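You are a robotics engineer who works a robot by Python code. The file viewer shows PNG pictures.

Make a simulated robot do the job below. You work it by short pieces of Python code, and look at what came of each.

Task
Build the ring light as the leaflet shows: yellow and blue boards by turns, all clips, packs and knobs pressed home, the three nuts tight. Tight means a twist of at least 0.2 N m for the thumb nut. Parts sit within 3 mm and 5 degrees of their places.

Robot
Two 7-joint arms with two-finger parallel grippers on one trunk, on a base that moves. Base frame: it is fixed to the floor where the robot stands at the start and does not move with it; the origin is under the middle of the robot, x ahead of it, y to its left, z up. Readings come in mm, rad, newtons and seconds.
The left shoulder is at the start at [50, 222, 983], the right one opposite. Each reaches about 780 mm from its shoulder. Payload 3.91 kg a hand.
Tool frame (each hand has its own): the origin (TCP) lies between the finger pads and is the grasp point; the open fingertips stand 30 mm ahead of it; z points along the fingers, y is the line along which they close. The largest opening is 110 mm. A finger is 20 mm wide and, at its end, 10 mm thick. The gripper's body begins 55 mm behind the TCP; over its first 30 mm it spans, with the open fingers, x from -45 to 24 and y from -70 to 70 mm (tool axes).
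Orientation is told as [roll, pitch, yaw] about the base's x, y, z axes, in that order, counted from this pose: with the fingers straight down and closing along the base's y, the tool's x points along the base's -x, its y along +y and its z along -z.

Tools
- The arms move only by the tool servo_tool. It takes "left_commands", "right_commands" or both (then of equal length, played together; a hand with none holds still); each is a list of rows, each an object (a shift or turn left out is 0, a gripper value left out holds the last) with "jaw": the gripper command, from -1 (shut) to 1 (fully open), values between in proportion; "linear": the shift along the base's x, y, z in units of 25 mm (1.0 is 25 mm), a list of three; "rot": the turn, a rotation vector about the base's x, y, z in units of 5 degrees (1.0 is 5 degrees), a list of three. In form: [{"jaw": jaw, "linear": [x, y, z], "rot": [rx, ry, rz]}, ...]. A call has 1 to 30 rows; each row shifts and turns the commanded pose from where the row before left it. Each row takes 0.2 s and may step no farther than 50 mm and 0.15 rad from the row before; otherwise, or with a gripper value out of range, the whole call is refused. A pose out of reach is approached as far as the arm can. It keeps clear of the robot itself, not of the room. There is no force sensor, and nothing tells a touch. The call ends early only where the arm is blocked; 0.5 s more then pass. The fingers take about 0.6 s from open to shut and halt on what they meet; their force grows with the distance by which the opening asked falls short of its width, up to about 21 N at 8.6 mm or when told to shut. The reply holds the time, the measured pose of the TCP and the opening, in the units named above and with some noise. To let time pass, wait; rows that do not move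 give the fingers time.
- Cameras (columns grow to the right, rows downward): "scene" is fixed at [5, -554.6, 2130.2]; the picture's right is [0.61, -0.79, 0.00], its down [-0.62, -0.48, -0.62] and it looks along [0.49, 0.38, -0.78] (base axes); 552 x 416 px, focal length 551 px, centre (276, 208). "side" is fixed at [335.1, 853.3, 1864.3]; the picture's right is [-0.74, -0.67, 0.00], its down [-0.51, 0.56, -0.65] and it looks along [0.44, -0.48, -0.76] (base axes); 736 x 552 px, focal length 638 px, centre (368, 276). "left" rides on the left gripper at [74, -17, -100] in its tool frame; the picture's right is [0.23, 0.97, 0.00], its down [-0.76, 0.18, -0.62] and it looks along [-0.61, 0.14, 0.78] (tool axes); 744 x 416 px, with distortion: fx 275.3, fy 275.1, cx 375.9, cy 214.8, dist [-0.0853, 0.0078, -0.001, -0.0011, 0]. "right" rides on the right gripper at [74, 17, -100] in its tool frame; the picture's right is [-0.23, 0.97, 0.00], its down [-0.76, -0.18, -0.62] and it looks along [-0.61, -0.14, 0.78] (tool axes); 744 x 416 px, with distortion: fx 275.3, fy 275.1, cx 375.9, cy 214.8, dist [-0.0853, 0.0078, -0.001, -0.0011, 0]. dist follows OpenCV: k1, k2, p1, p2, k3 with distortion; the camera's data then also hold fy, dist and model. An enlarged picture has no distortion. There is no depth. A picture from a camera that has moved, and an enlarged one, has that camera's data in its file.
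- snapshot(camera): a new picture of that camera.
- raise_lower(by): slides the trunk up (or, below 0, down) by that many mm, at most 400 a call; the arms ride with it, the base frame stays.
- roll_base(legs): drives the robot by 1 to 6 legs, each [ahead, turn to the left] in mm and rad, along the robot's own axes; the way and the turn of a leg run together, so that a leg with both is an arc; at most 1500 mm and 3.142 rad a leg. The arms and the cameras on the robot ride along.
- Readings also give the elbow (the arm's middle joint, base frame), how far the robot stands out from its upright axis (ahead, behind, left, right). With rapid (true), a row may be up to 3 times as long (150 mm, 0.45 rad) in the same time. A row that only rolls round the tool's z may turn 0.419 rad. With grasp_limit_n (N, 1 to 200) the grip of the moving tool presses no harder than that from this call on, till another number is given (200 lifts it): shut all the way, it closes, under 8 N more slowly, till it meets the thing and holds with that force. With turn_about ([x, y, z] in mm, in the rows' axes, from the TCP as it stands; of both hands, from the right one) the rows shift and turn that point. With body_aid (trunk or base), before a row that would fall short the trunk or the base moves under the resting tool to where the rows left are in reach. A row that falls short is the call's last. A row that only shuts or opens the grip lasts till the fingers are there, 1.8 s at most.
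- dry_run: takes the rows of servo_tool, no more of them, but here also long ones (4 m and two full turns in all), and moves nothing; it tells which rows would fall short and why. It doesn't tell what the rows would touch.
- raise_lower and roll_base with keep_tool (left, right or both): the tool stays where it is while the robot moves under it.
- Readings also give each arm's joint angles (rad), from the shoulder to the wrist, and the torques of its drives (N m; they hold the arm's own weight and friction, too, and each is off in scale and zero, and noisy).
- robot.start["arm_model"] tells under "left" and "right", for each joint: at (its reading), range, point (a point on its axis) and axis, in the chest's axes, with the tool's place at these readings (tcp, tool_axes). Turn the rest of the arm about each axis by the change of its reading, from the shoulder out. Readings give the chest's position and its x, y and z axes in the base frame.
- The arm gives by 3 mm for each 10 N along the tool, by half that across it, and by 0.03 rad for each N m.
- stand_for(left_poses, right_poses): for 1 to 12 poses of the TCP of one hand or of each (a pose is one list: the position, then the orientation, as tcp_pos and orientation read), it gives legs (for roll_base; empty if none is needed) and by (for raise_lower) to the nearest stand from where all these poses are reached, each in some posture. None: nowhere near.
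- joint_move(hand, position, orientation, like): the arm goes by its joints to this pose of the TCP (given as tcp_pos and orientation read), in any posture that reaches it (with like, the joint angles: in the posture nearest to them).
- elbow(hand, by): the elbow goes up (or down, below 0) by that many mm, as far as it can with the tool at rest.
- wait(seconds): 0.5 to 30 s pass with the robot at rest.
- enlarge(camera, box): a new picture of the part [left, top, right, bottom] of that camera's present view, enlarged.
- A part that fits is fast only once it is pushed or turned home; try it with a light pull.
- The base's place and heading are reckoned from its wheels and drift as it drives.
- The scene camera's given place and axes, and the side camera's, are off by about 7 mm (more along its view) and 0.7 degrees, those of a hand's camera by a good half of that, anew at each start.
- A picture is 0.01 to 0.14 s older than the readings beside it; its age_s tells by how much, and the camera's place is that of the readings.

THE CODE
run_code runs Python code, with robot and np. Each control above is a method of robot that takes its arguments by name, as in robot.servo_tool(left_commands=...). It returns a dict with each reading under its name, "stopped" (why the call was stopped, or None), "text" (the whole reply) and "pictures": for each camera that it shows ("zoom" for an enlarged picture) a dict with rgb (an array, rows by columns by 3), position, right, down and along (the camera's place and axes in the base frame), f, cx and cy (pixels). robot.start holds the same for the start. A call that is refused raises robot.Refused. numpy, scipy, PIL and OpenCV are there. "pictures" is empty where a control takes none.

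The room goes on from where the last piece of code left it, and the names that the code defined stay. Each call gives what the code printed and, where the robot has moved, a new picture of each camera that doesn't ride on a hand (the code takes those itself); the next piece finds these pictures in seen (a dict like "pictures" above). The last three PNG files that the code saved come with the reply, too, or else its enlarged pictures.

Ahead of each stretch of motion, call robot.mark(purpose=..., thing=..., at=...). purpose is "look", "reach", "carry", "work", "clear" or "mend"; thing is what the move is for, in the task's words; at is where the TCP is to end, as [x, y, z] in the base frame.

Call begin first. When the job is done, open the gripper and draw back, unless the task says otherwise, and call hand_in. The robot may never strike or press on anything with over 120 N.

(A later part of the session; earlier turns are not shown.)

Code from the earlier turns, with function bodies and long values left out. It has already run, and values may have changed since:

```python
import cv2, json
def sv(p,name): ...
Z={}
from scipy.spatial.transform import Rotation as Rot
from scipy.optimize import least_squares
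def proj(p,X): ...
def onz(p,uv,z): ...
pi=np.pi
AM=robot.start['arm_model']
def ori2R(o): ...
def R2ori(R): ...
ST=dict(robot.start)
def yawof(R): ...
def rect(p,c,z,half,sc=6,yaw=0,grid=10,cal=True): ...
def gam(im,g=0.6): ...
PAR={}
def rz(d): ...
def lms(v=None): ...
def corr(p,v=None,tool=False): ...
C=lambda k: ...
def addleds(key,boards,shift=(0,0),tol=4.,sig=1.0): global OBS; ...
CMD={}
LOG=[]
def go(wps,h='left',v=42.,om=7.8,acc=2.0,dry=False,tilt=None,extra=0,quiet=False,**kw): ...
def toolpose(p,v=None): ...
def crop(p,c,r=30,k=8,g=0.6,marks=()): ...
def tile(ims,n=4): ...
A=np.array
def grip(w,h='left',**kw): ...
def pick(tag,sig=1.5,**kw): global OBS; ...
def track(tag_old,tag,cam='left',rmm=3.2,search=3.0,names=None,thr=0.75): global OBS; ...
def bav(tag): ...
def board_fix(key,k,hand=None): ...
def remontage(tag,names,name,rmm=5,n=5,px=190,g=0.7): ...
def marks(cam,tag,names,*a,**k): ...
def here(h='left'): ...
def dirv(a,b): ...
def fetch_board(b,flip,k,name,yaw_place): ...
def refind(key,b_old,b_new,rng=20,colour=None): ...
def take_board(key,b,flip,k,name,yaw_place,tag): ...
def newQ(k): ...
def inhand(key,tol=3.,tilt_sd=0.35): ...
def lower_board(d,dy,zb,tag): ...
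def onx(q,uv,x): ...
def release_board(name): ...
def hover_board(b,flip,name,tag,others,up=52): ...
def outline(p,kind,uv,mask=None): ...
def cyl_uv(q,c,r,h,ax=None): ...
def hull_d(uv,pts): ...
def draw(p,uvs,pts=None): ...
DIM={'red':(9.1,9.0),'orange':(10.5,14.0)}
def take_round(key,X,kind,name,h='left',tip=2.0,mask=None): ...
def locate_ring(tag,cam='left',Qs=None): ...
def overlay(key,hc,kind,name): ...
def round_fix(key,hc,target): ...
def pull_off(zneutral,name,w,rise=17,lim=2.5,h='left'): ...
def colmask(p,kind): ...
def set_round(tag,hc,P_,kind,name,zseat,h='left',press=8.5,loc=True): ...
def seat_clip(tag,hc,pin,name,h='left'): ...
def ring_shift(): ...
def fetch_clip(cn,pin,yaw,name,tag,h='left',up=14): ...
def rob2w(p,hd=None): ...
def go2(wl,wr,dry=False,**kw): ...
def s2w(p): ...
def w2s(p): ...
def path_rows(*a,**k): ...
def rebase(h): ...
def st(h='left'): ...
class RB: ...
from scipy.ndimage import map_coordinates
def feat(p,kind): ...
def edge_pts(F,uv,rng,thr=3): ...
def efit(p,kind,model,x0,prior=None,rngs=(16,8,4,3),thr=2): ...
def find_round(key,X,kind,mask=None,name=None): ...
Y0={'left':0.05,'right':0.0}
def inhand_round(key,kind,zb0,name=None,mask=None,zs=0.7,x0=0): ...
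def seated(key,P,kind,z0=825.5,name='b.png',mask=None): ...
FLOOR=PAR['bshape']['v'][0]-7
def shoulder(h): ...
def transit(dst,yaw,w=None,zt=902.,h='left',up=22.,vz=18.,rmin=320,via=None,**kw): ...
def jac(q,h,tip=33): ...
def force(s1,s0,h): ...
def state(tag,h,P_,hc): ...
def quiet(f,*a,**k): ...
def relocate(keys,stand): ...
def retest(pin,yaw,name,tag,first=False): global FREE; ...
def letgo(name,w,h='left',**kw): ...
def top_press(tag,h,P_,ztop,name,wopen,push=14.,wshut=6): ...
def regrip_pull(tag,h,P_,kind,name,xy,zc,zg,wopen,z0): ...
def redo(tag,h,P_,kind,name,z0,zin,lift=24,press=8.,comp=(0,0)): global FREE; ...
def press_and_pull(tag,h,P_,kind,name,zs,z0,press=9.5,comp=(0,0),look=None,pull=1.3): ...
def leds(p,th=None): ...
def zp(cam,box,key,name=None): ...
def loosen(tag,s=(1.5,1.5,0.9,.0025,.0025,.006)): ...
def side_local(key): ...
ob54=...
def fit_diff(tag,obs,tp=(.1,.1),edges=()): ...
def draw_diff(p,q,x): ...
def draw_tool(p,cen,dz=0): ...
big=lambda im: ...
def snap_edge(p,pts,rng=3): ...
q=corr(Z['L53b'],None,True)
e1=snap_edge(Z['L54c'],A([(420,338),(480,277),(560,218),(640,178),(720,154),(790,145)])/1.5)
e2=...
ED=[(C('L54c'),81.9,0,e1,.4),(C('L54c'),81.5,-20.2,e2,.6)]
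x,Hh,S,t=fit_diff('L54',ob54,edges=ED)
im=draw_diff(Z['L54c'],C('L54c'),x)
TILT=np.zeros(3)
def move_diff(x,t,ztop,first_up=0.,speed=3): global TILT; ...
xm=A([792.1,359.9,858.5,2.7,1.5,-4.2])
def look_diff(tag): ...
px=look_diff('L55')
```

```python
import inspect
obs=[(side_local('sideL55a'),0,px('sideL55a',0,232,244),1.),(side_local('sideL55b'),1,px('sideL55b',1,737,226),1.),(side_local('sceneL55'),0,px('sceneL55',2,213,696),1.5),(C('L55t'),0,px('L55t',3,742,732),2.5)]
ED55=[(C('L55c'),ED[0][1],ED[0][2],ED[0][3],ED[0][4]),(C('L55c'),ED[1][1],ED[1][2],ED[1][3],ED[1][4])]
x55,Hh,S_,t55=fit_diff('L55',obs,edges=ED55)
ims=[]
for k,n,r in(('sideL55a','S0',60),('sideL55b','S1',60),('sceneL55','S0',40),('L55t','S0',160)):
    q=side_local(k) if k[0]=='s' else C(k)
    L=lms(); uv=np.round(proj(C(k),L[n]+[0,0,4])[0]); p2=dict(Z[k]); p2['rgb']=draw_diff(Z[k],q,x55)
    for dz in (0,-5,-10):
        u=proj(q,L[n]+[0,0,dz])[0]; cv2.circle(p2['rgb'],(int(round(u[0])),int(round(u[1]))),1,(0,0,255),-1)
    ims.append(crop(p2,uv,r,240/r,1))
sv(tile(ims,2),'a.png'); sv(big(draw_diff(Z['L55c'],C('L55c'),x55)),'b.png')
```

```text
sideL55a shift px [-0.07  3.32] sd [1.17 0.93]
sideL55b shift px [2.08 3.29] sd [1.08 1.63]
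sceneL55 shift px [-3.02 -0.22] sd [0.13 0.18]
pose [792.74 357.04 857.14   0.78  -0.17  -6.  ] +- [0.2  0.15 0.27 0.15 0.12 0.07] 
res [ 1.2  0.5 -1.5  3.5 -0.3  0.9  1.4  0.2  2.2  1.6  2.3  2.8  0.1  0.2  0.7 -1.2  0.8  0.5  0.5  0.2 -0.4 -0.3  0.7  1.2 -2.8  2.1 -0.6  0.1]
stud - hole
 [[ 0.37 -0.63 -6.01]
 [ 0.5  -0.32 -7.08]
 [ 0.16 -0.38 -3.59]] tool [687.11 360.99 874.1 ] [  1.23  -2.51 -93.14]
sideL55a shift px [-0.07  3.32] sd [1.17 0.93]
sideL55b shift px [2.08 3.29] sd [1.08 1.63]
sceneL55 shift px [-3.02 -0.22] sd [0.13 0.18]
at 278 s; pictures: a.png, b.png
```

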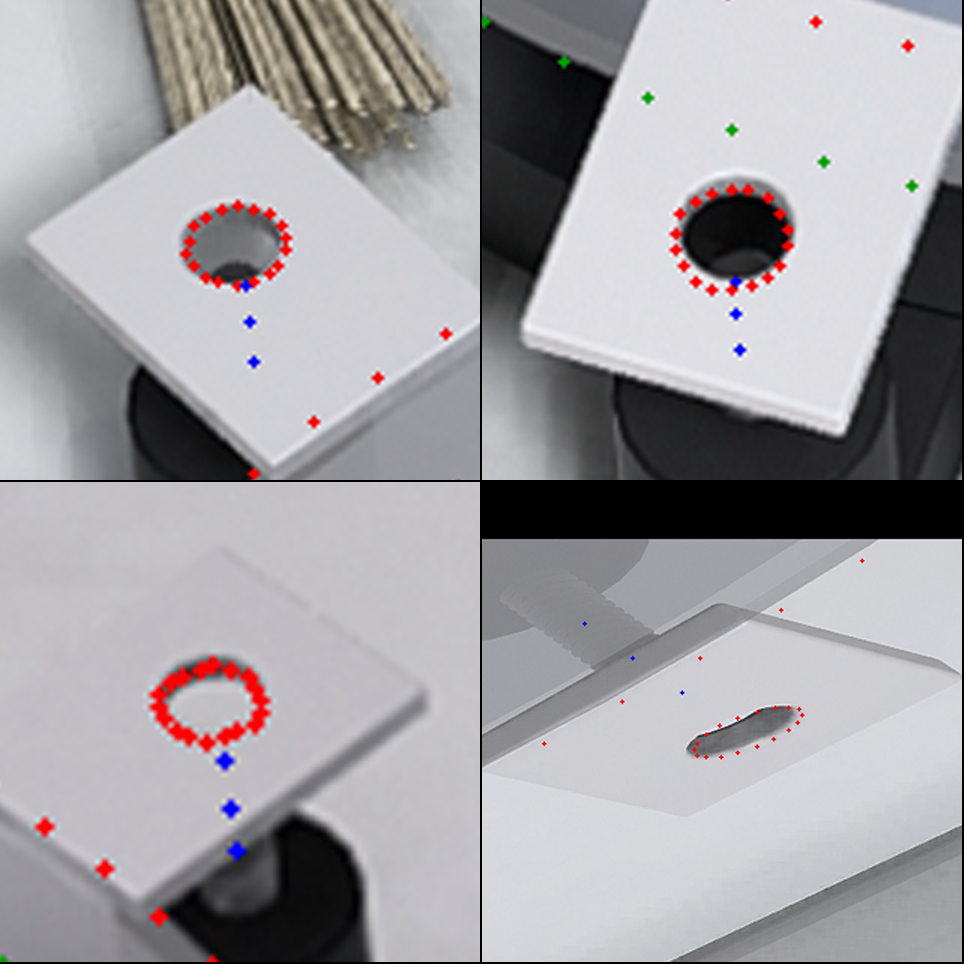

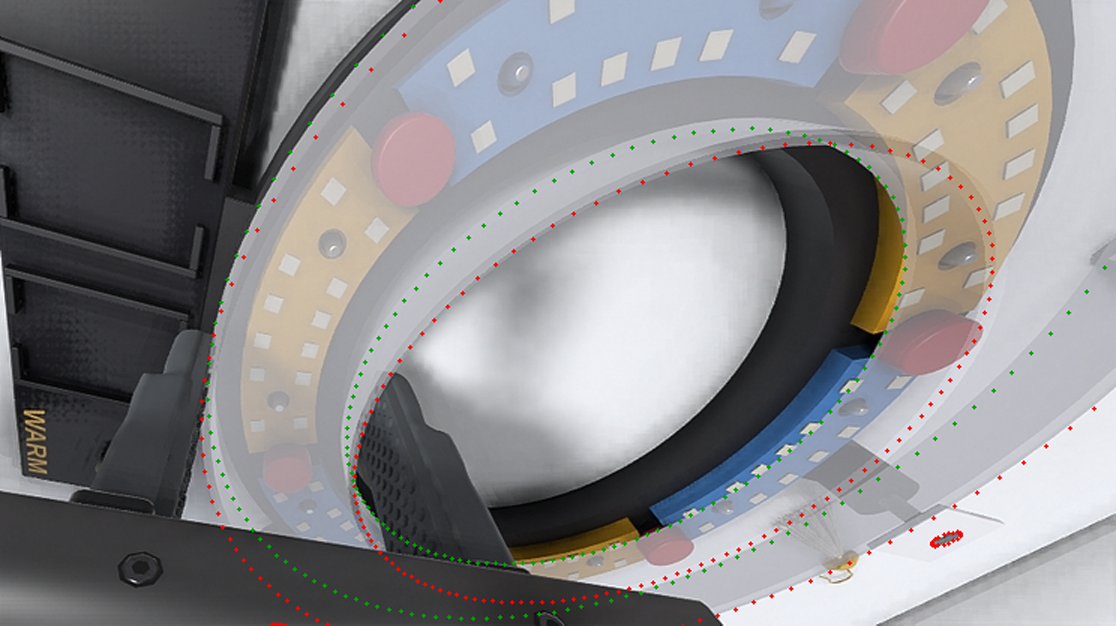

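```python
p,y=here()
robot.mark(purpose='carry',thing='diffuser',at=p+[0.3,-0.5,-18.5])
FREE=dict(ST)
tl=np.radians([-0.6,0.15,0]); TILT=TILT+tl
go([(p+[0.35,-0.5,-1.5],y-0.07,None,1.5)],tilt=tl,acc=1,om=0.6)
go([(p+[0.35,-0.5,-12],y-0.07,None,3)],acc=1,extra=1)
print(force(ST,FREE,'left'))
px=look_diff('L56'); print(toolpose(Z['L56'])[0])
```

```text
t279 cmd [687.94 359.08 873.04] 267.00 err [-0.73  1.59 -1.64] tilt [ 1.26 -3.61] dyaw 0.29 w 46.4 
   q [ 1.41  2.44 -1.92  1.95 -1.56  1.07  1.76] tq [-4.72  0.52  4.76  0.49  0.09 -0.07  0.01] elb [430.5, 421.1, 1190.2]
t281 cmd [687.94 359.08 862.54] 267.00 err [ 0.57 -0.51  0.16] tilt [ 1.26 -3.61] dyaw 0.29 w 46.4 
   q [ 1.39  2.41 -1.95  1.94 -1.55  1.02  1.77] tq [-5.47  1.01  5.21  0.26 -0.06 -0.19  0.04] elb [440.6, 420.2, 1194.3]
[-0.04 -0.14 -2.59]
[688.11 360.13 862.71]
at 281 s; pictures: scene, side, a.png, b.png
```

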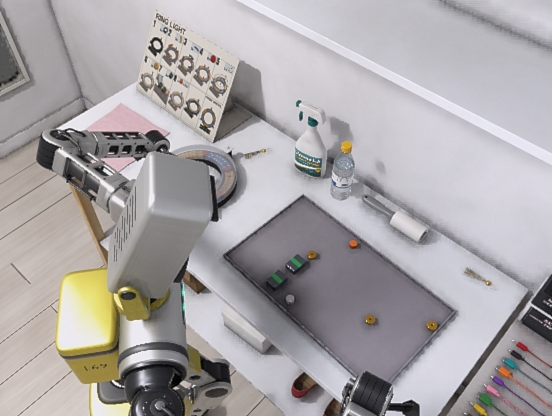

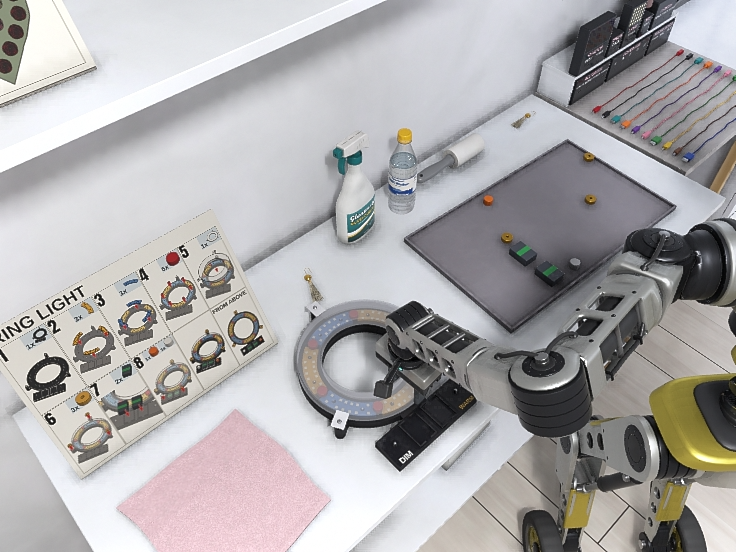

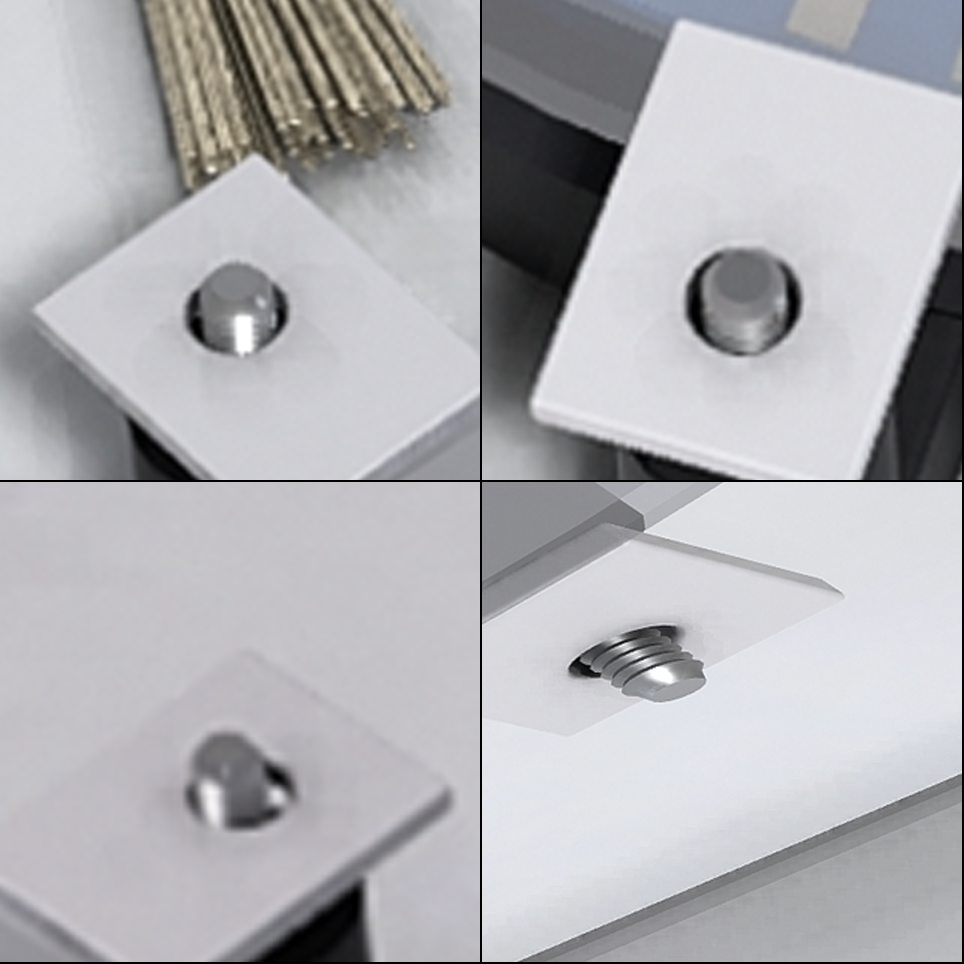

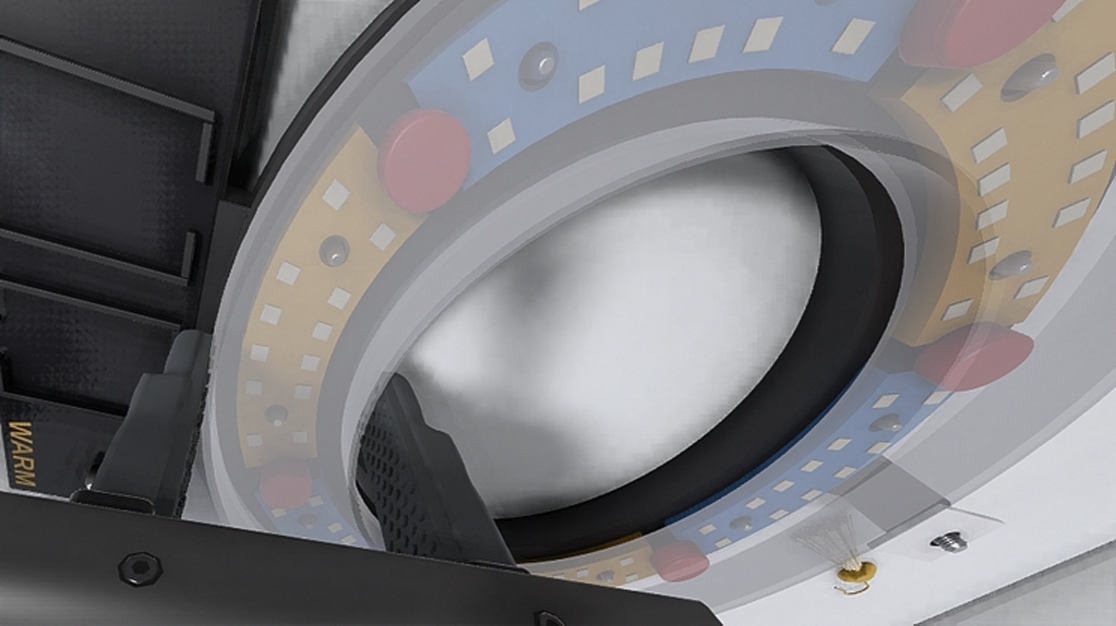

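```python
p,y=here(); FREE=dict(ST)
go([(p+[0,0,-8],y,None,2.5)],acc=1,extra=1)
print(force(ST,FREE,'left'))
px=look_diff('L57'); print(toolpose(Z['L57'])[0], np.degrees(R2ori(toolpose(Z['L57'])[1])))
print(proj(seen['side'],lms()['S2']),proj(seen['scene'],lms()['S2']))
```

```text
t282 cmd [687.94 359.08 854.54] 267.00 err [-0.83  0.49  0.26] tilt [ 1.38 -3.61] dyaw 0.18 w 46.4 
   q [ 1.4   2.4  -1.98  1.93 -1.57  0.99  1.77] tq [-4.28  1.72  5.03  0.7   0.03 -0.15  0.02] elb [442.1, 421.9, 1192.8]
[-0.31 -0.49  0.12]
[687.19 361.79 854.8 ] [  1.35  -3.6  -93.18]
[[441.72 339.28]] [[210.87 202.5 ]]
at 282 s; pictures: scene, side, a.png, b.png
```

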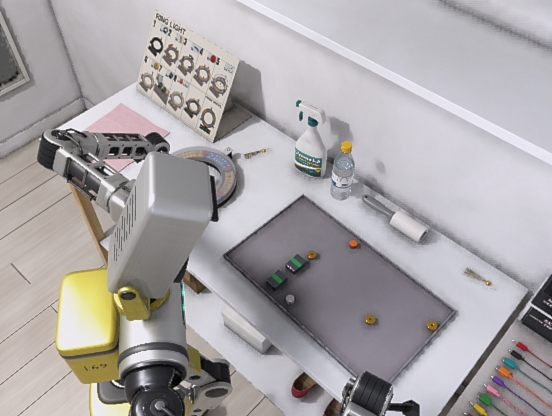

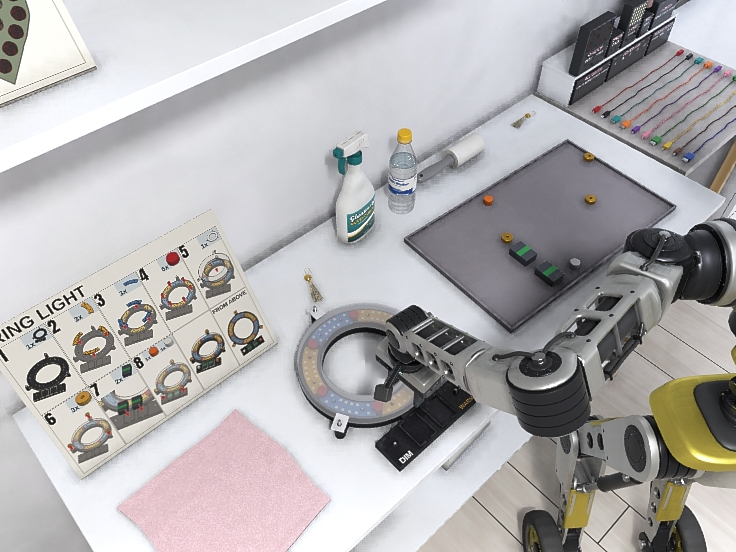

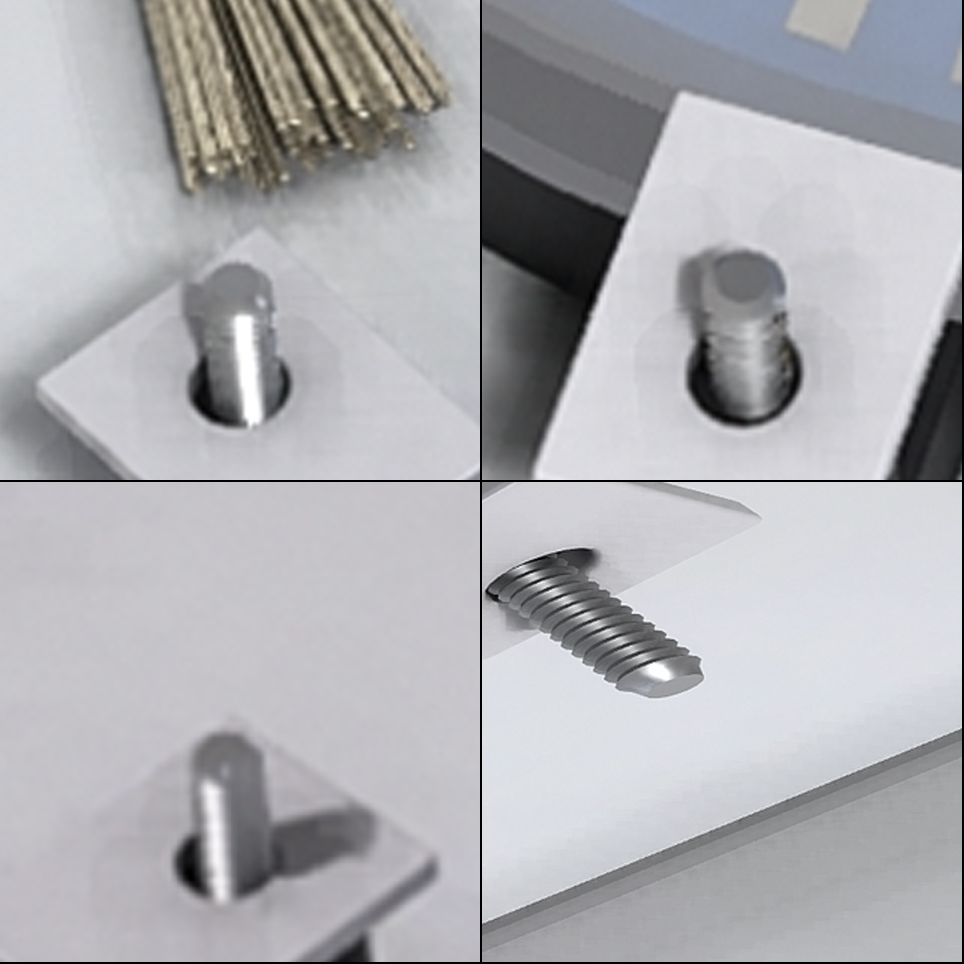

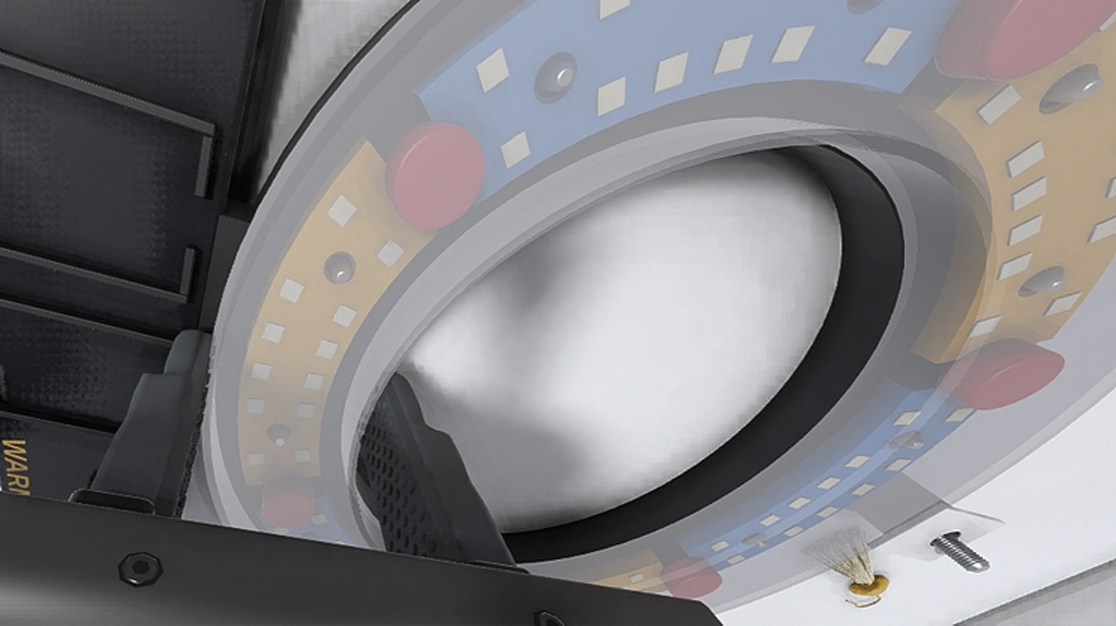

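```python
DIFF=False
ims=[]
for cam in('side','scene'):
    for n in('n1','n2','n3'):
        X=PAR[n]['v']; s=seen[cam]; uv=proj(s,X)[0]; k=f'{cam}_{n}'
        zp(cam,[uv[0]-30,uv[1]-22,uv[0]+30,uv[1]+22],k); u=proj(C(k),X-[0,0,5])[0]; print(Z[k]['rgb'].shape,Z[k]['f'])
        r=16*Z[k]['f']/np.linalg.norm(X-Z[k]['position'])*1.5
        ims.append(cv2.resize(crop(Z[k],u,r,160/r,0.8),(320,320)))
sv(tile(ims,3),'a.png')
zp('side',[55,380,150,465],'lf6'); sv(Z['lf6']['rgb'],'b.png')
print([k for k in Z.keys()][-150:])
```

```text
(552, 736, 3) 7822.7
(552, 736, 3) 7822.7
(552, 736, 3) 7822.7
(416, 552, 3) 5065.8
(416, 552, 3) 5065.8
(416, 552, 3) 5065.8
['L46sq3', 'L46sq4', 'L46sq5', 'L46sa', 'L46st', 'L46stq2', 'L46stq3', 'L46stq4', 'L46stq5', 'L46sta', 'L47g', 'L47gq2', 'L47gq3', 'L47gq4', 'L47gq5', 'L47ga', 'L47u', 'L47uq2', 'L47uq3', 'L47uq4', 'L47uq5', 'L47ua', 'L48', 'L48q2', 'L48q3', 'L48q4', 'L48q5', 'L48a', 'L48s', 'L48sq2', 'L48sq3', 'L48sq4', 'L48sq5', 'L48sa', 'L48p', 'L48pq2', 'L48pq3', 'L48pq4', 'L48pq5', 'L48pa', 'L48u', 'L48uq2', 'L48uq3', 'L48uq4', 'L48uq5', 'L48ua', 'L49', 'L49q2', 'L49q3', 'L49q4', 'L49q5', 'L49a', 'L49s', 'L49sq2', 'L49sq3', 'L49sq4', 'L49sq5', 'L49sa', 'L49p', 'L49pq2', 'L49pq3', 'L49pq4', 'L49pq5', 'L49pa', 'L49u', 'L49uq2', 'L49uq3', 'L49uq4', 'L49uq5', 'L49ua', 'L50', 'L50q2', 'L50q3', 'L50q4', 'L50q5', 'L50a', 'L50r', 'L50rq2', 'L50rq3', 'L50rq4', 'L50rq5', 'L50ra', 'L51', 'L51a', 'L51_t2', 'L51_n2', 'L52', 'L52t', 'L52a', 'L52b', 'scene_d52', 'L53', 'L53t', 'L53a', 'L53b', 'L54', 'L54t', 'side54', 'L54q0', 'L54q1', 'L54q2', 'L54q3', 'L54q4', 'side54a', 'side54b', 'L54a', 'L54b', 'scene54', 'L54c', 'L55', 'L55q0', 'L55q1', 'L55q2', 'L55q3', 'L55q4', 'L55q5', 'L55t', 'L55c', 'sideL55a', 'sideL55b', 'sceneL55', 'L56', 'L56q0', 'L56q1',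 'L56q2', 'L56q3', 'L56q4', 'L56q5', 'L56t', 'L56c', 'sideL56a', 'sideL56b', 'sceneL56', 'L57', 'L57q0', 'L57q1', 'L57q2', 'L57q3', 'L57t', 'L57c', 'sideL57a', 'sideL57b', 'sceneL57', 'side_n1', 'side_n2', 'side_n3', 'scene_n1', 'scene_n2', 'scene_n3', 'lf6']
at 282 s; pictures: a.png, b.png
```

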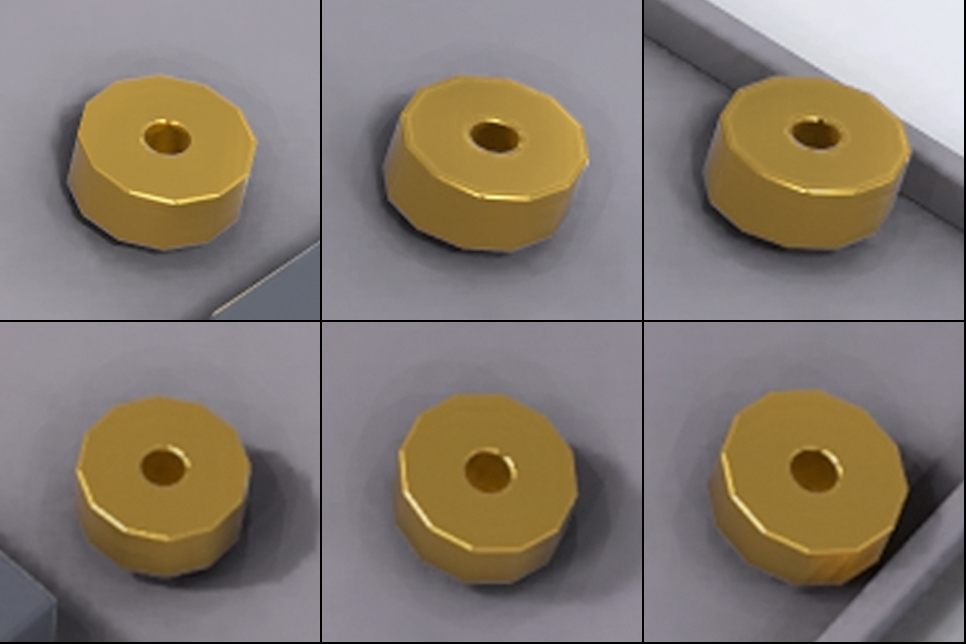

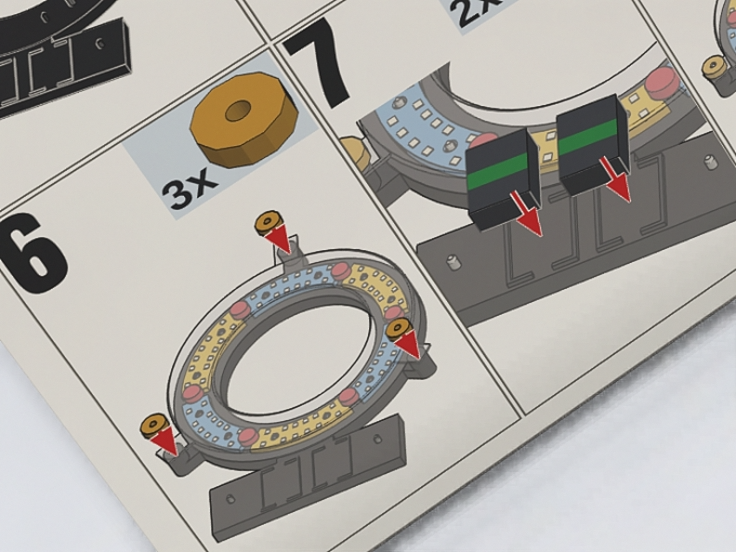

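```python
def prism_uv(q,c,Rc,h,phi,up=1.,n=12):
    a=np.radians(phi+180/n+360/n*np.arange(n)); P=np.c_[Rc*np.cos(a),Rc*np.sin(a),0*a]   # phi: normal of a flat
    return proj(q,np.vstack([P+c,P+c-[0,0,h*up]]))
NUT={}
ims=[]
for cam in('side','scene'):
  for n in('n1','n2','n3'):
    k=f'{cam}_{n}'; p=Z[k]; q=C(k); X=PAR[n]['v']; best=None
    for ph in(0,10,20):
        m=lambda x:prism_uv(q,A([x[0],x[1],FLOOR+x[3]]),x[2],x[3],x[4])
        x,e,nn=efit(p,'brass',m,[X[0],X[1],13.7,13,ph],None,rngs=(14,6,3,3))
        if best is None or e<best[1]: best=(x,e,nn)
    x=best[0]; x[4]%=30; print(k,x,'med %.2f'%best[1]); NUT[k]=x
    ims.append(rect(p,x[:2],FLOOR+x[3],20,sc=8,grid=0))
sv(tile(ims,3),'a.png')
for k in Z:
    p=Z[k]
    if p['cam'] in('left','right') and p['f']>600 and 'position' in p:
        for n in('n1','n2','n3'):
            try:
                q=corr(p); X=PAR[n]['v']; uv=proj(q,X)[0]
                if (X-q['position'])@q['along']>20 and 30<uv[0]<p['rgb'].shape[1]-30 and 30<uv[1]<p['rgb'].shape[0]-30: print(k,n,uv,p['f']/np.linalg.norm(X-q['position']))
            except Exception as e: pass
```

```text
side_n1 [ 776.07 -106.12   12.97    9.79   23.71] med 0.06
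side_n2 [ 697.95 -345.4    12.82   10.02    5.92] med 0.07
side_n3 [ 779.6  -484.08   12.72   10.22    8.84] med 0.06
scene_n1 [ 776.7  -102.     12.94    9.87   23.67] med 0.02
scene_n2 [ 698.74 -341.42   12.98    9.76    6.03] med 0.04
scene_n3 [ 780.49 -480.22   13.05    9.62    8.81] med 0.02
L14b n1 [356.56 349.83] 3.2349646476678573
R1_c5 n3 [247.42 119.37] 3.4604935318353154
R1_n1 n1 [335.84 231.1 ] 2.23066027745939
R1_n2 n2 [352.16 224.14] 3.6279481441654413
R1_n3 n3 [359.76 216.23] 3.4993718564435996
R1_t1 n1 [660.64  69.6 ] 2.4610357104336003
R2_n1 n1 [343.83  91.4 ] 7.186227034621938
R2_n2 n2 [389.79 164.09] 5.772987668717042
R2p n1 [580.29 125.42] 2.3010572162595038
R3_n3 n3 [342.16 221.9 ] 7.778508397201822
R14h n3 [ 72.73 366.92] 6.395149628386043
L51_n2 n2 [329.7  223.31] 9.719062706201285
at 282 s; pictures: a.png
```

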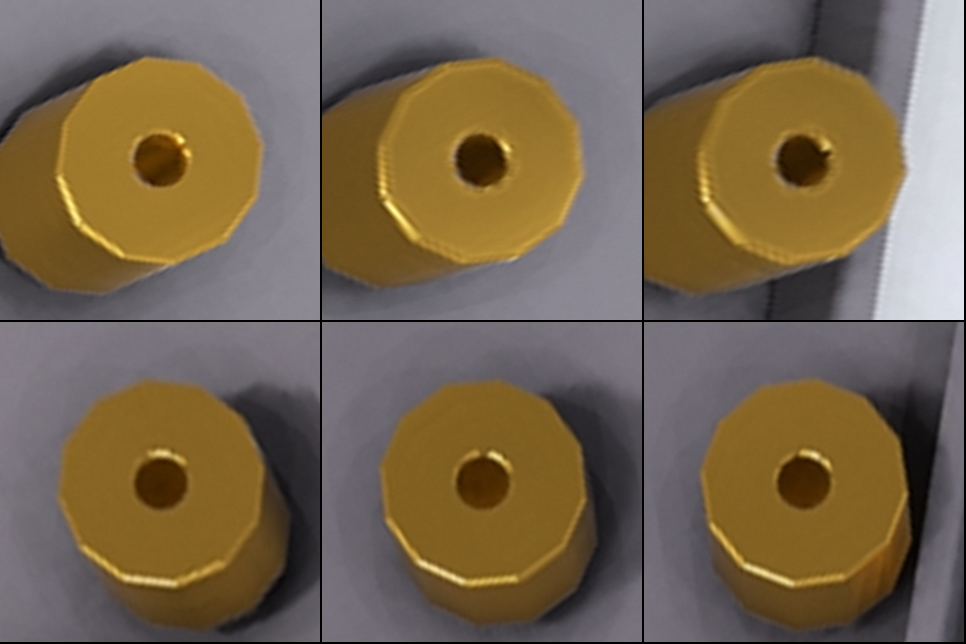

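```python
DIM['brass']=(13.0,10.0)
for k in('R2_n1','R2_n2','R3_n3','L51_n2','L14b'):
    n='n1' if k=='L14b' else k[-2:]; p=Z[k]; q=corr(p); X=NUT['scene_'+n]
    m=lambda x:prism_uv(q,A([x[0],x[1],FLOOR+x[3]]),x[2],x[3],x[4])
    x,e,nn=efit(p,'brass',m,X,None,rngs=(24,12,6,3,3)); print(k,x,e)
zp('side',[495,225,590,296],'side_pk'); zp('scene',[255,243,325,313],'scene_pk')
sv(Z['side_pk']['rgb'],'a.png'); sv(Z['scene_pk']['rgb'],'b.png'); sv(gam(Z['R2p']['rgb'],0.7),'c.png')
```

```text
R2_n1 [ 776.04 -102.45   12.58   23.33   23.66] 0.01922354245192537
R2_n2 [ 695.85 -344.93   13.14    9.65    5.69] 0.45422359200966866
R3_n3 [ 781.88 -482.27   13.42    9.84    8.75] 0.4297399938949269
L51_n2 [ 699.64 -339.77    9.64   15.38    5.61] 0.2452492834144664
L14b [ 779.83 -132.95    2.31  -26.22   41.91] 0.10102383184175778
at 282 s; pictures: a.png, b.png, c.png
```

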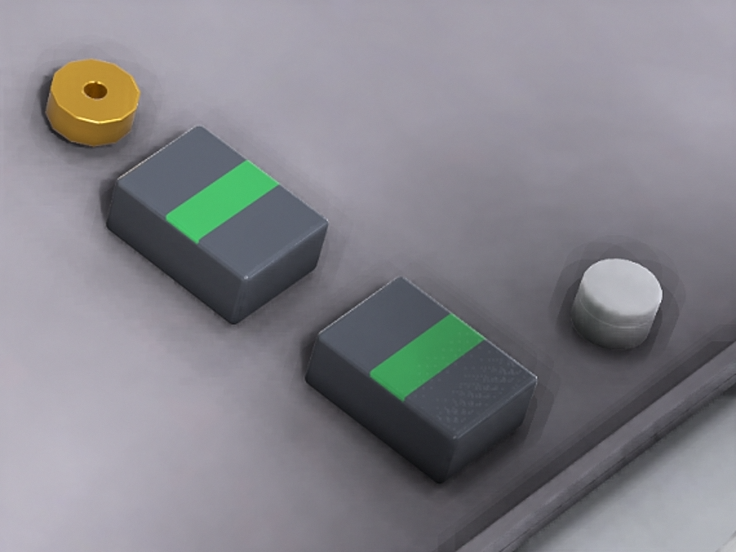

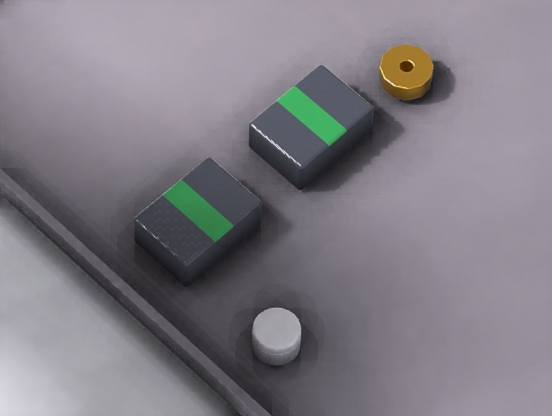

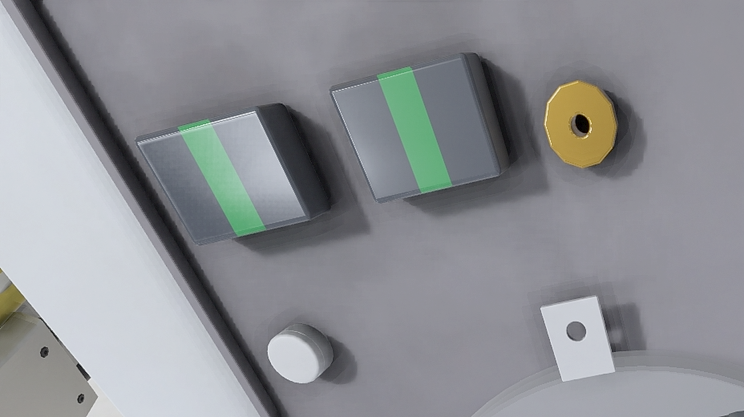

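```python
def box_pts(c,yaw,Lx,Ly,H):
    """c: top centre; corners: top (+x+y,+x-y,-x-y,-x+y), then bottom"""
    T=A([[1,1,0],[1,-1,0],[-1,-1,0],[-1,1,0]])*[Lx/2,Ly/2,0]; T=T@rz(yaw).T+c
    return np.vstack([T,T-[0,0,H]])
OBP={'side_pk':{0:{0:(114,180),1:(198,124),2:(330,222),3:(245,281),4:(107,223),7:(234,325),6:(321,265)},1:{0:(317,335),1:(402,276),2:(538,377),3:(453,440),4:(305,380),7:(441,484)}},
     'scene_pk':{0:{0:(321,64),1:(374,111),2:(302,171),3:(248,124),6:(300,189),7:(250,143)},1:{0:(209,157),1:(262,204),2:(188,267),3:(134,218),6:(188,285),7:(135,236)}}}
for k,o in OBP.items():
    q=C(k)
    def f(x):
        r=[]
        for i in(0,1):
            B=box_pts(A([x[3*i],x[3*i+1],FLOOR+x[8]]),x[3*i+2],x[6],x[7],x[8])
            for j,uv in o[i].items(): r+=list(proj(q,B[j])[0]-uv)
        return r
    s=least_squares(f,[725,-75,-9,660,-66,-9,50,36,18]); print(k,s.x,np.abs(s.fun).max())
```

```text
side_pk [721.15 -85.7   -9.26 646.91 -73.53  -9.11  49.12  35.41  18.28] 3.22498106178125
scene_pk [721.91 -84.44  -9.82 648.26 -72.3   -9.41  48.36  35.85  16.4 ] 1.7568660309079291
at 282 s; pictures: none, as the robot has not moved
```

```python
PK=[A([721.5,-85.,-9.4]),A([647.5,-73.,-9.4])]
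letgo('diffuser',54)
p,y=here()
go([(p+[0,0,24],y,None,10)],acc=1.5,tilt=-TILT*0.3,quiet=True); TILT=TILT*0.7
N1=A([776.3,-102.8,FLOOR+10])
robot.mark(purpose='reach',thing='first thumb nut',at=[776.3,-102.8,838.7])
transit([N1[0],N1[1],861],203.7,w=37,up=12,tilt=-TILT,grasp_limit_n=200); TILT=TILT*0
zp('left',[315,85,455,205],'L58h','a.png')
zp('side',[275,290,495,480],'side_df','b.png')
```

```text
t288 cmd [ 776.3 -102.8  861. ] 203.70 err [-0.23  2.14  0.5 ] tilt [-0.74 -1.15] dyaw 0.05 w 37.9 
   q [ 1.34  0.99 -1.62  1.66 -1.7   1.35  1.87] tq [10.81  1.43  5.46  1.05 -0.1  -0.07  0.07] elb [729.2, 170.8, 1120.1]
at 288 s; pictures: scene, side, a.png, b.png
```

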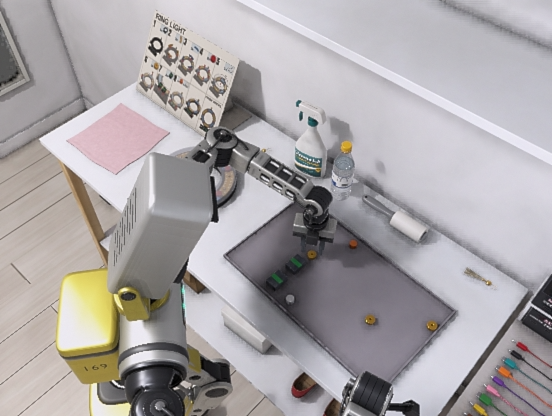

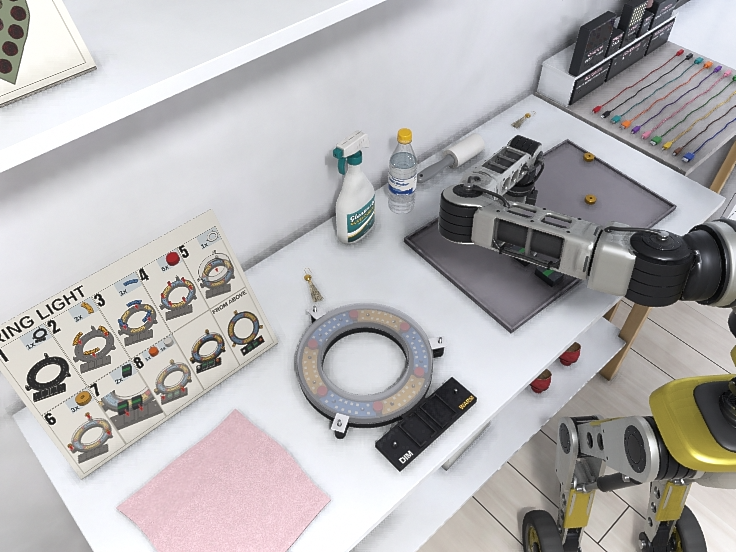

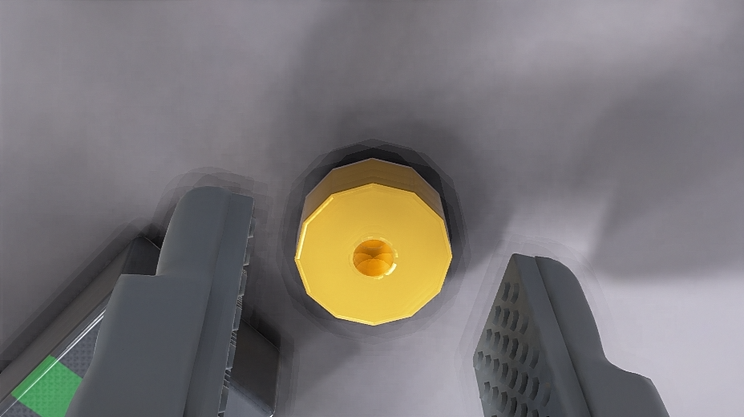

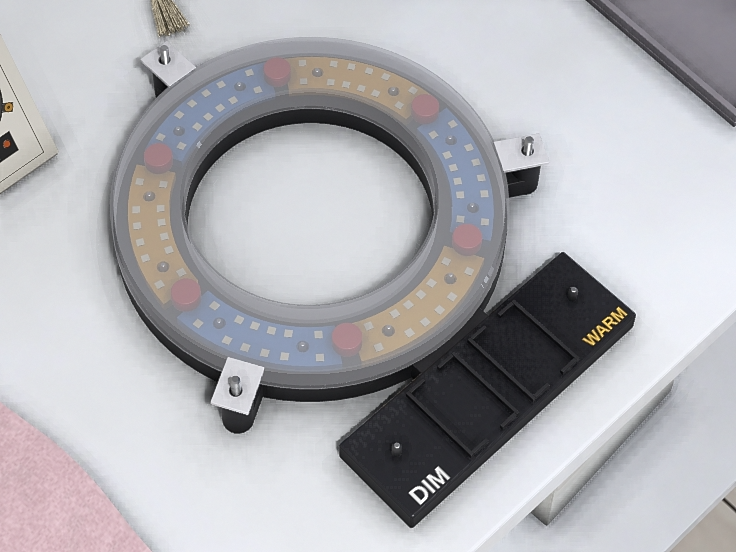

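```python
def find_nut(key,X,phi,name=None,fixz=True):
    p=Z[key]; q=corr(p); m=lambda x:prism_uv(q,A([x[0],x[1],FLOOR+10+x[3]]),13.0,10.,x[2])
    x,e,n=efit(p,'brass',m,[X[0],X[1],phi,0],lambda x:[x[3]/(1.0 if fixz else 5)],rngs=(26,14,6,3))
    t,R=toolpose(p); print('nut',x,'med %.2f n %d'%(e,n),'minus tool',x[:2]-t[:2],'tool',t,np.degrees(R2ori(R)))
    if name: sv(draw(p,[m(x)]),name)
    return x
xn=find_nut('L58h',N1,23.7,'a.png')
for h,p_,y_,s_ in LOG[-32:]: print(h,p_.round(0),round(y_),np.degrees(s_[h+'_orientation'][:2]).round(2))
print(Y0, ring_shift())
```

```text
nut [ 772.65 -103.61   23.47    1.52] med 0.46 n 134 minus tool [-2.65 -2.2 ] tool [ 775.3  -101.41  861.49] [  -0.77   -1.22 -156.33]
left [708. 418. 858.] 200 [-0.17  0.17]
left [708. 418. 862.] 200 [-0.17  0.29]
left [708. 418. 873.] 200 [-0.17  0.17]
left [709. 417. 859.] 200 [-0.17  0.17]
left [708. 417. 849.] 200 [-0.23  0.46]
left [708. 417. 859.] 200 [-0.29  0.11]
left [708. 417. 872.] 200 [-0.23  0.11]
left [707. 418. 855.] 200 [-0.29  0.11]
left [707. 418. 868.] 200 [ 0.   -0.29]
left [707. 418. 851.] 200 [-0.06  0.57]
left [707. 418. 868.] 200 [0.06 0.  ]
left [707. 418. 859.] 200 [0.06 0.  ]
left [707. 418. 862.] 200 [0.06 0.  ]
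left [707. 418. 886.] 200 [0.06 0.  ]
left [708. 417. 859.] 200 [0.06 0.11]
left [707. 417. 851.] 200 [-0.11  0.52]
left [707. 417. 861.] 200 [0.06 0.06]
left [707. 417. 873.] 200 [0.06 0.06]
left [708. 417. 857.] 200 [-0.06  0.  ]
left [707. 417. 850.] 200 [-0.11  0.34]
left [707. 417. 858.] 200 [ 0.   -0.11]
left [707. 417. 859.] 200 [0.11 0.29]
left [ 632. -253.  866.] 236 [ 0.11 -0.11]
left [ 632. -253.  842.] 236 [0.23 0.  ]
left [ 632. -253.  892.] 236 [0. 0.]
left [687. 359. 877.] 269 [ 0.17 -0.11]
left [688. 360. 875.] 267 [ 1.49 -2.41]
left [688. 359. 873.] 267 [ 1.26 -3.61]
left [688. 359. 863.] 267 [ 1.26 -3.61]
left [688. 359. 855.] 267 [ 1.38 -3.61]
left [688. 359. 879.] 267 [ 1.03 -2.35]
left [ 776. -103.  861.] 204 [-0.74 -1.15]
ring shift mm [('DIM', 0.99, [2.0, -0.3]), ('WARM', 0.99, [0.8, -1.2])]
{'left': 0.05, 'right': 0.0} None
at 288 s; pictures: a.png
```

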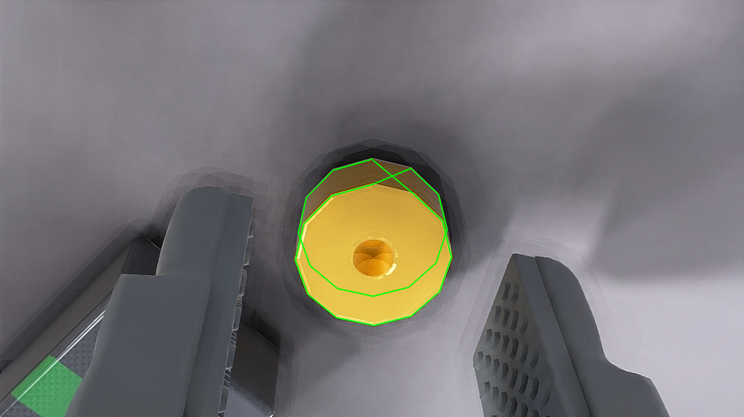

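```python
def lean(h='left'): return A([-ST[h+'_orientation'][0],-ST[h+'_orientation'][1],0.])
def take_nut(key,X,phi,name,tilt=None):
    x=find_nut(key,X,phi); t,R=toolpose(Z[key]); c=CMD['left']; assert np.linalg.norm(x[:2]-t[:2])<6
    dz=FLOOR+0.3*x[3]+32.2-t[2]; dz=0.6*dz+0.4*(FLOOR+31.8-c['p'][2])
    p=c['p']+[x[0]-t[0],x[1]-t[1],dz]; y=c['yaw']+((x[2]-yawof(R)+15)%30-15)
    robot.mark(purpose='reach',thing=name,at=p)
    go([(p+[0,0,-dz*0.65],y,None,7),(p,y,None,8)],acc=1,tilt=tilt)
    assert abs(ST['left_tcp_pos'][2]-p[2])<3.5
    grip(0,'left',grasp_limit_n=200)
def nut_inhand(key,name=None,zb0=32.2):
    p=Z[key]; q=corr(p,None,True); m=lambda x:prism_uv(q,A([x[0],x[1],x[2]-10]),x[4],10.,x[3],up=-1.)
    x,e,n=efit(p,'brass',m,[0,0,zb0,0,13.],lambda x:[(x[2]-zb0)/1.,(x[1]-Y0['left'])/.15,(x[4]-13.)/.1],rngs=(26,14,6,3))
    print('nut in hand (bottom centre)',x,'med %.2f n %d'%(e,n))
    if name: sv(draw(p,[m(x)]),name)
    return x
take_nut('L58h',N1,23.7,'first thumb nut',tilt=lean())
zp('left',[315,85,455,205],'L58g'); hn=nut_inhand('L58g','a.png')
```

```text
nut [ 772.65 -103.61   23.47    1.52] med 0.46 n 134 minus tool [-2.65 -2.2 ] tool [ 775.3  -101.41  861.49] [  -0.77   -1.22 -156.33]
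t289 cmd [ 773.65 -105.    838.7 ] 203.50 err [-0.47 -0.06  1.6 ] tilt [-2.06 -1.43] dyaw -0.16 w 37.9 
   q [ 1.3   0.95 -1.63  1.61 -1.71  1.32  1.86] tq [11.25  0.93  5.16  0.66 -0.05  0.    0.03] elb [732.2, 165.3, 1110.0]
t290 cmd [ 773.65 -105.    838.7 ] 203.50 err [-0.27  0.04  1.4 ] tilt [-2.01 -2.01] dyaw -0.10 w 24.1 
   q [ 1.29  0.95 -1.63  1.61 -1.7   1.32  1.85] tq [10.9   1.71  5.73  1.32  0.03  0.1   0.07] elb [730.9, 164.7, 1110.8]
nut in hand (bottom centre) [ 0.93  0.2  31.    0.65 13.01] med 0.44 n 110
at 290 s; pictures: scene, side, a.png
```

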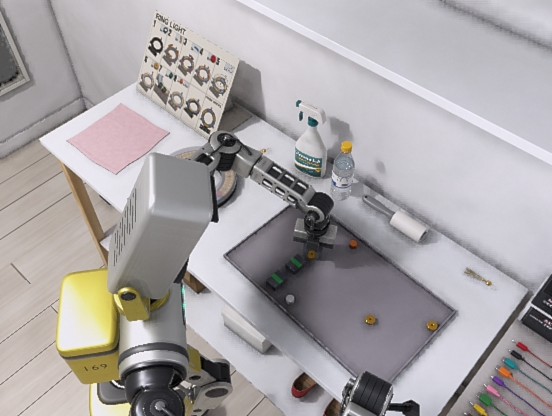

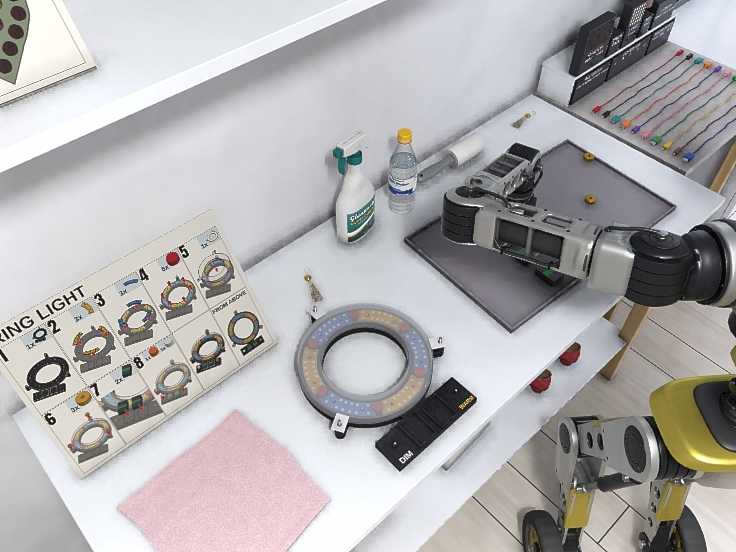

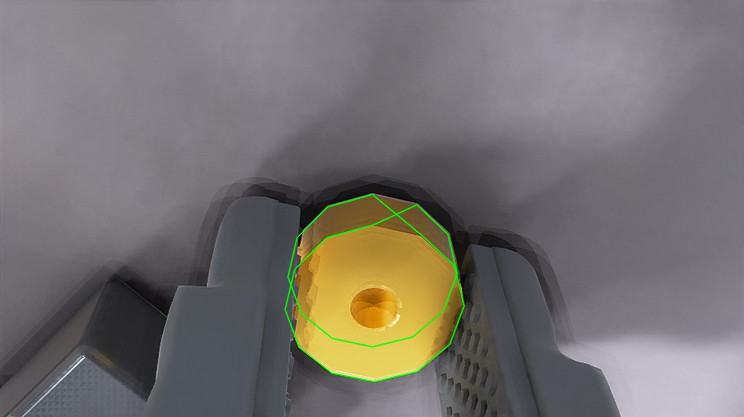

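```python
def lean(h='left'):
    R=ori2R(ST[h+'_orientation']); v=np.cross(R[:,2],[0,0,-1.]); return v
print(np.degrees(lean()))
RN=13.2
def nut_inhand(key,name=None,zb0=32.5,zs=0.7):
    p=Z[key]; q=corr(p,None,True); m=lambda x:prism_uv(q,A([x[0],x[1],x[2]-10]),x[4],10.,x[3],up=-1.)
    x,e,n=efit(p,'brass',m,[0,0,zb0,0,RN],lambda x:[(x[2]-zb0)/zs,(x[1]-Y0['left'])/.15,(x[4]-RN)/.2],rngs=(26,14,6,3))
    print('nut in hand (bottom centre)',x,'med %.2f n %d'%(e,n))
    if name: sv(draw(p,[m(x)]),name)
    return x
hn=nut_inhand('L58g'); print(toolpose(Z['L58g'])[0])
S1=lms()['S1']; print(S1)
for yw in(300,315,330,345):
    print(yw,end=' '); transit([S1[0],S1[1],892],yw,zt=905,up=30,dry=True)
print(AM['left'] if 'left' in AM else AM)
```

```text
[-1.05 -2.63 -0.  ]
nut in hand (bottom centre) [ 0.52  0.3  31.75  0.69 13.12] med 0.48 n 110
[ 771.77 -104.59  840.77]
[732.99 492.   851.58]
300 20 every row is in reach
315 21 every row is in reach
330 23 every row is in reach
345 24 every row is in reach
{'at': [2.26264, 0.55536, -1.49627, 1.50936, -0.96342, 2.00992, -2.02353], 'range': [[-1.15192, 2.96706], [-0.40143, 2.56563], [-2.56563, 2.56563], [0.03491, 2.51327], [-2.86234, 2.86234], [-2.00713, 2.00713], [-3.00197, 3.00197]], 'point': [[50.0, 157.8, 0.0], [50.0, 222.2, 0.0], [108.4, 269.3, 48.4], [251.9, 362.2, 169.2], [301.1, 298.8, 218.7], [378.8, 139.5, 302.0], [378.8, 139.5, 247.0]], 'axis': [[0.0, -1.0, 0.0], [-0.6379, 0.0, 0.7701], [-0.6543, -0.5273, -0.542], [0.6664, -0.0633, -0.7429], [-0.3969, 0.8133, -0.4254], [0.8986, 0.4388, 0.0005], [-0.0005, 0.0, 1.0]], 'slides': [False, False, False, False, False, False, False], 'tcp': [378.9, 139.5, 112.0], 'tool_axes': [[-1.0, -0.0015, -0.0005], [-0.0015, 1.0, 0.0], [0.0005, 0.0, -1.0]]}
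at 290 s; pictures: scene, side
```

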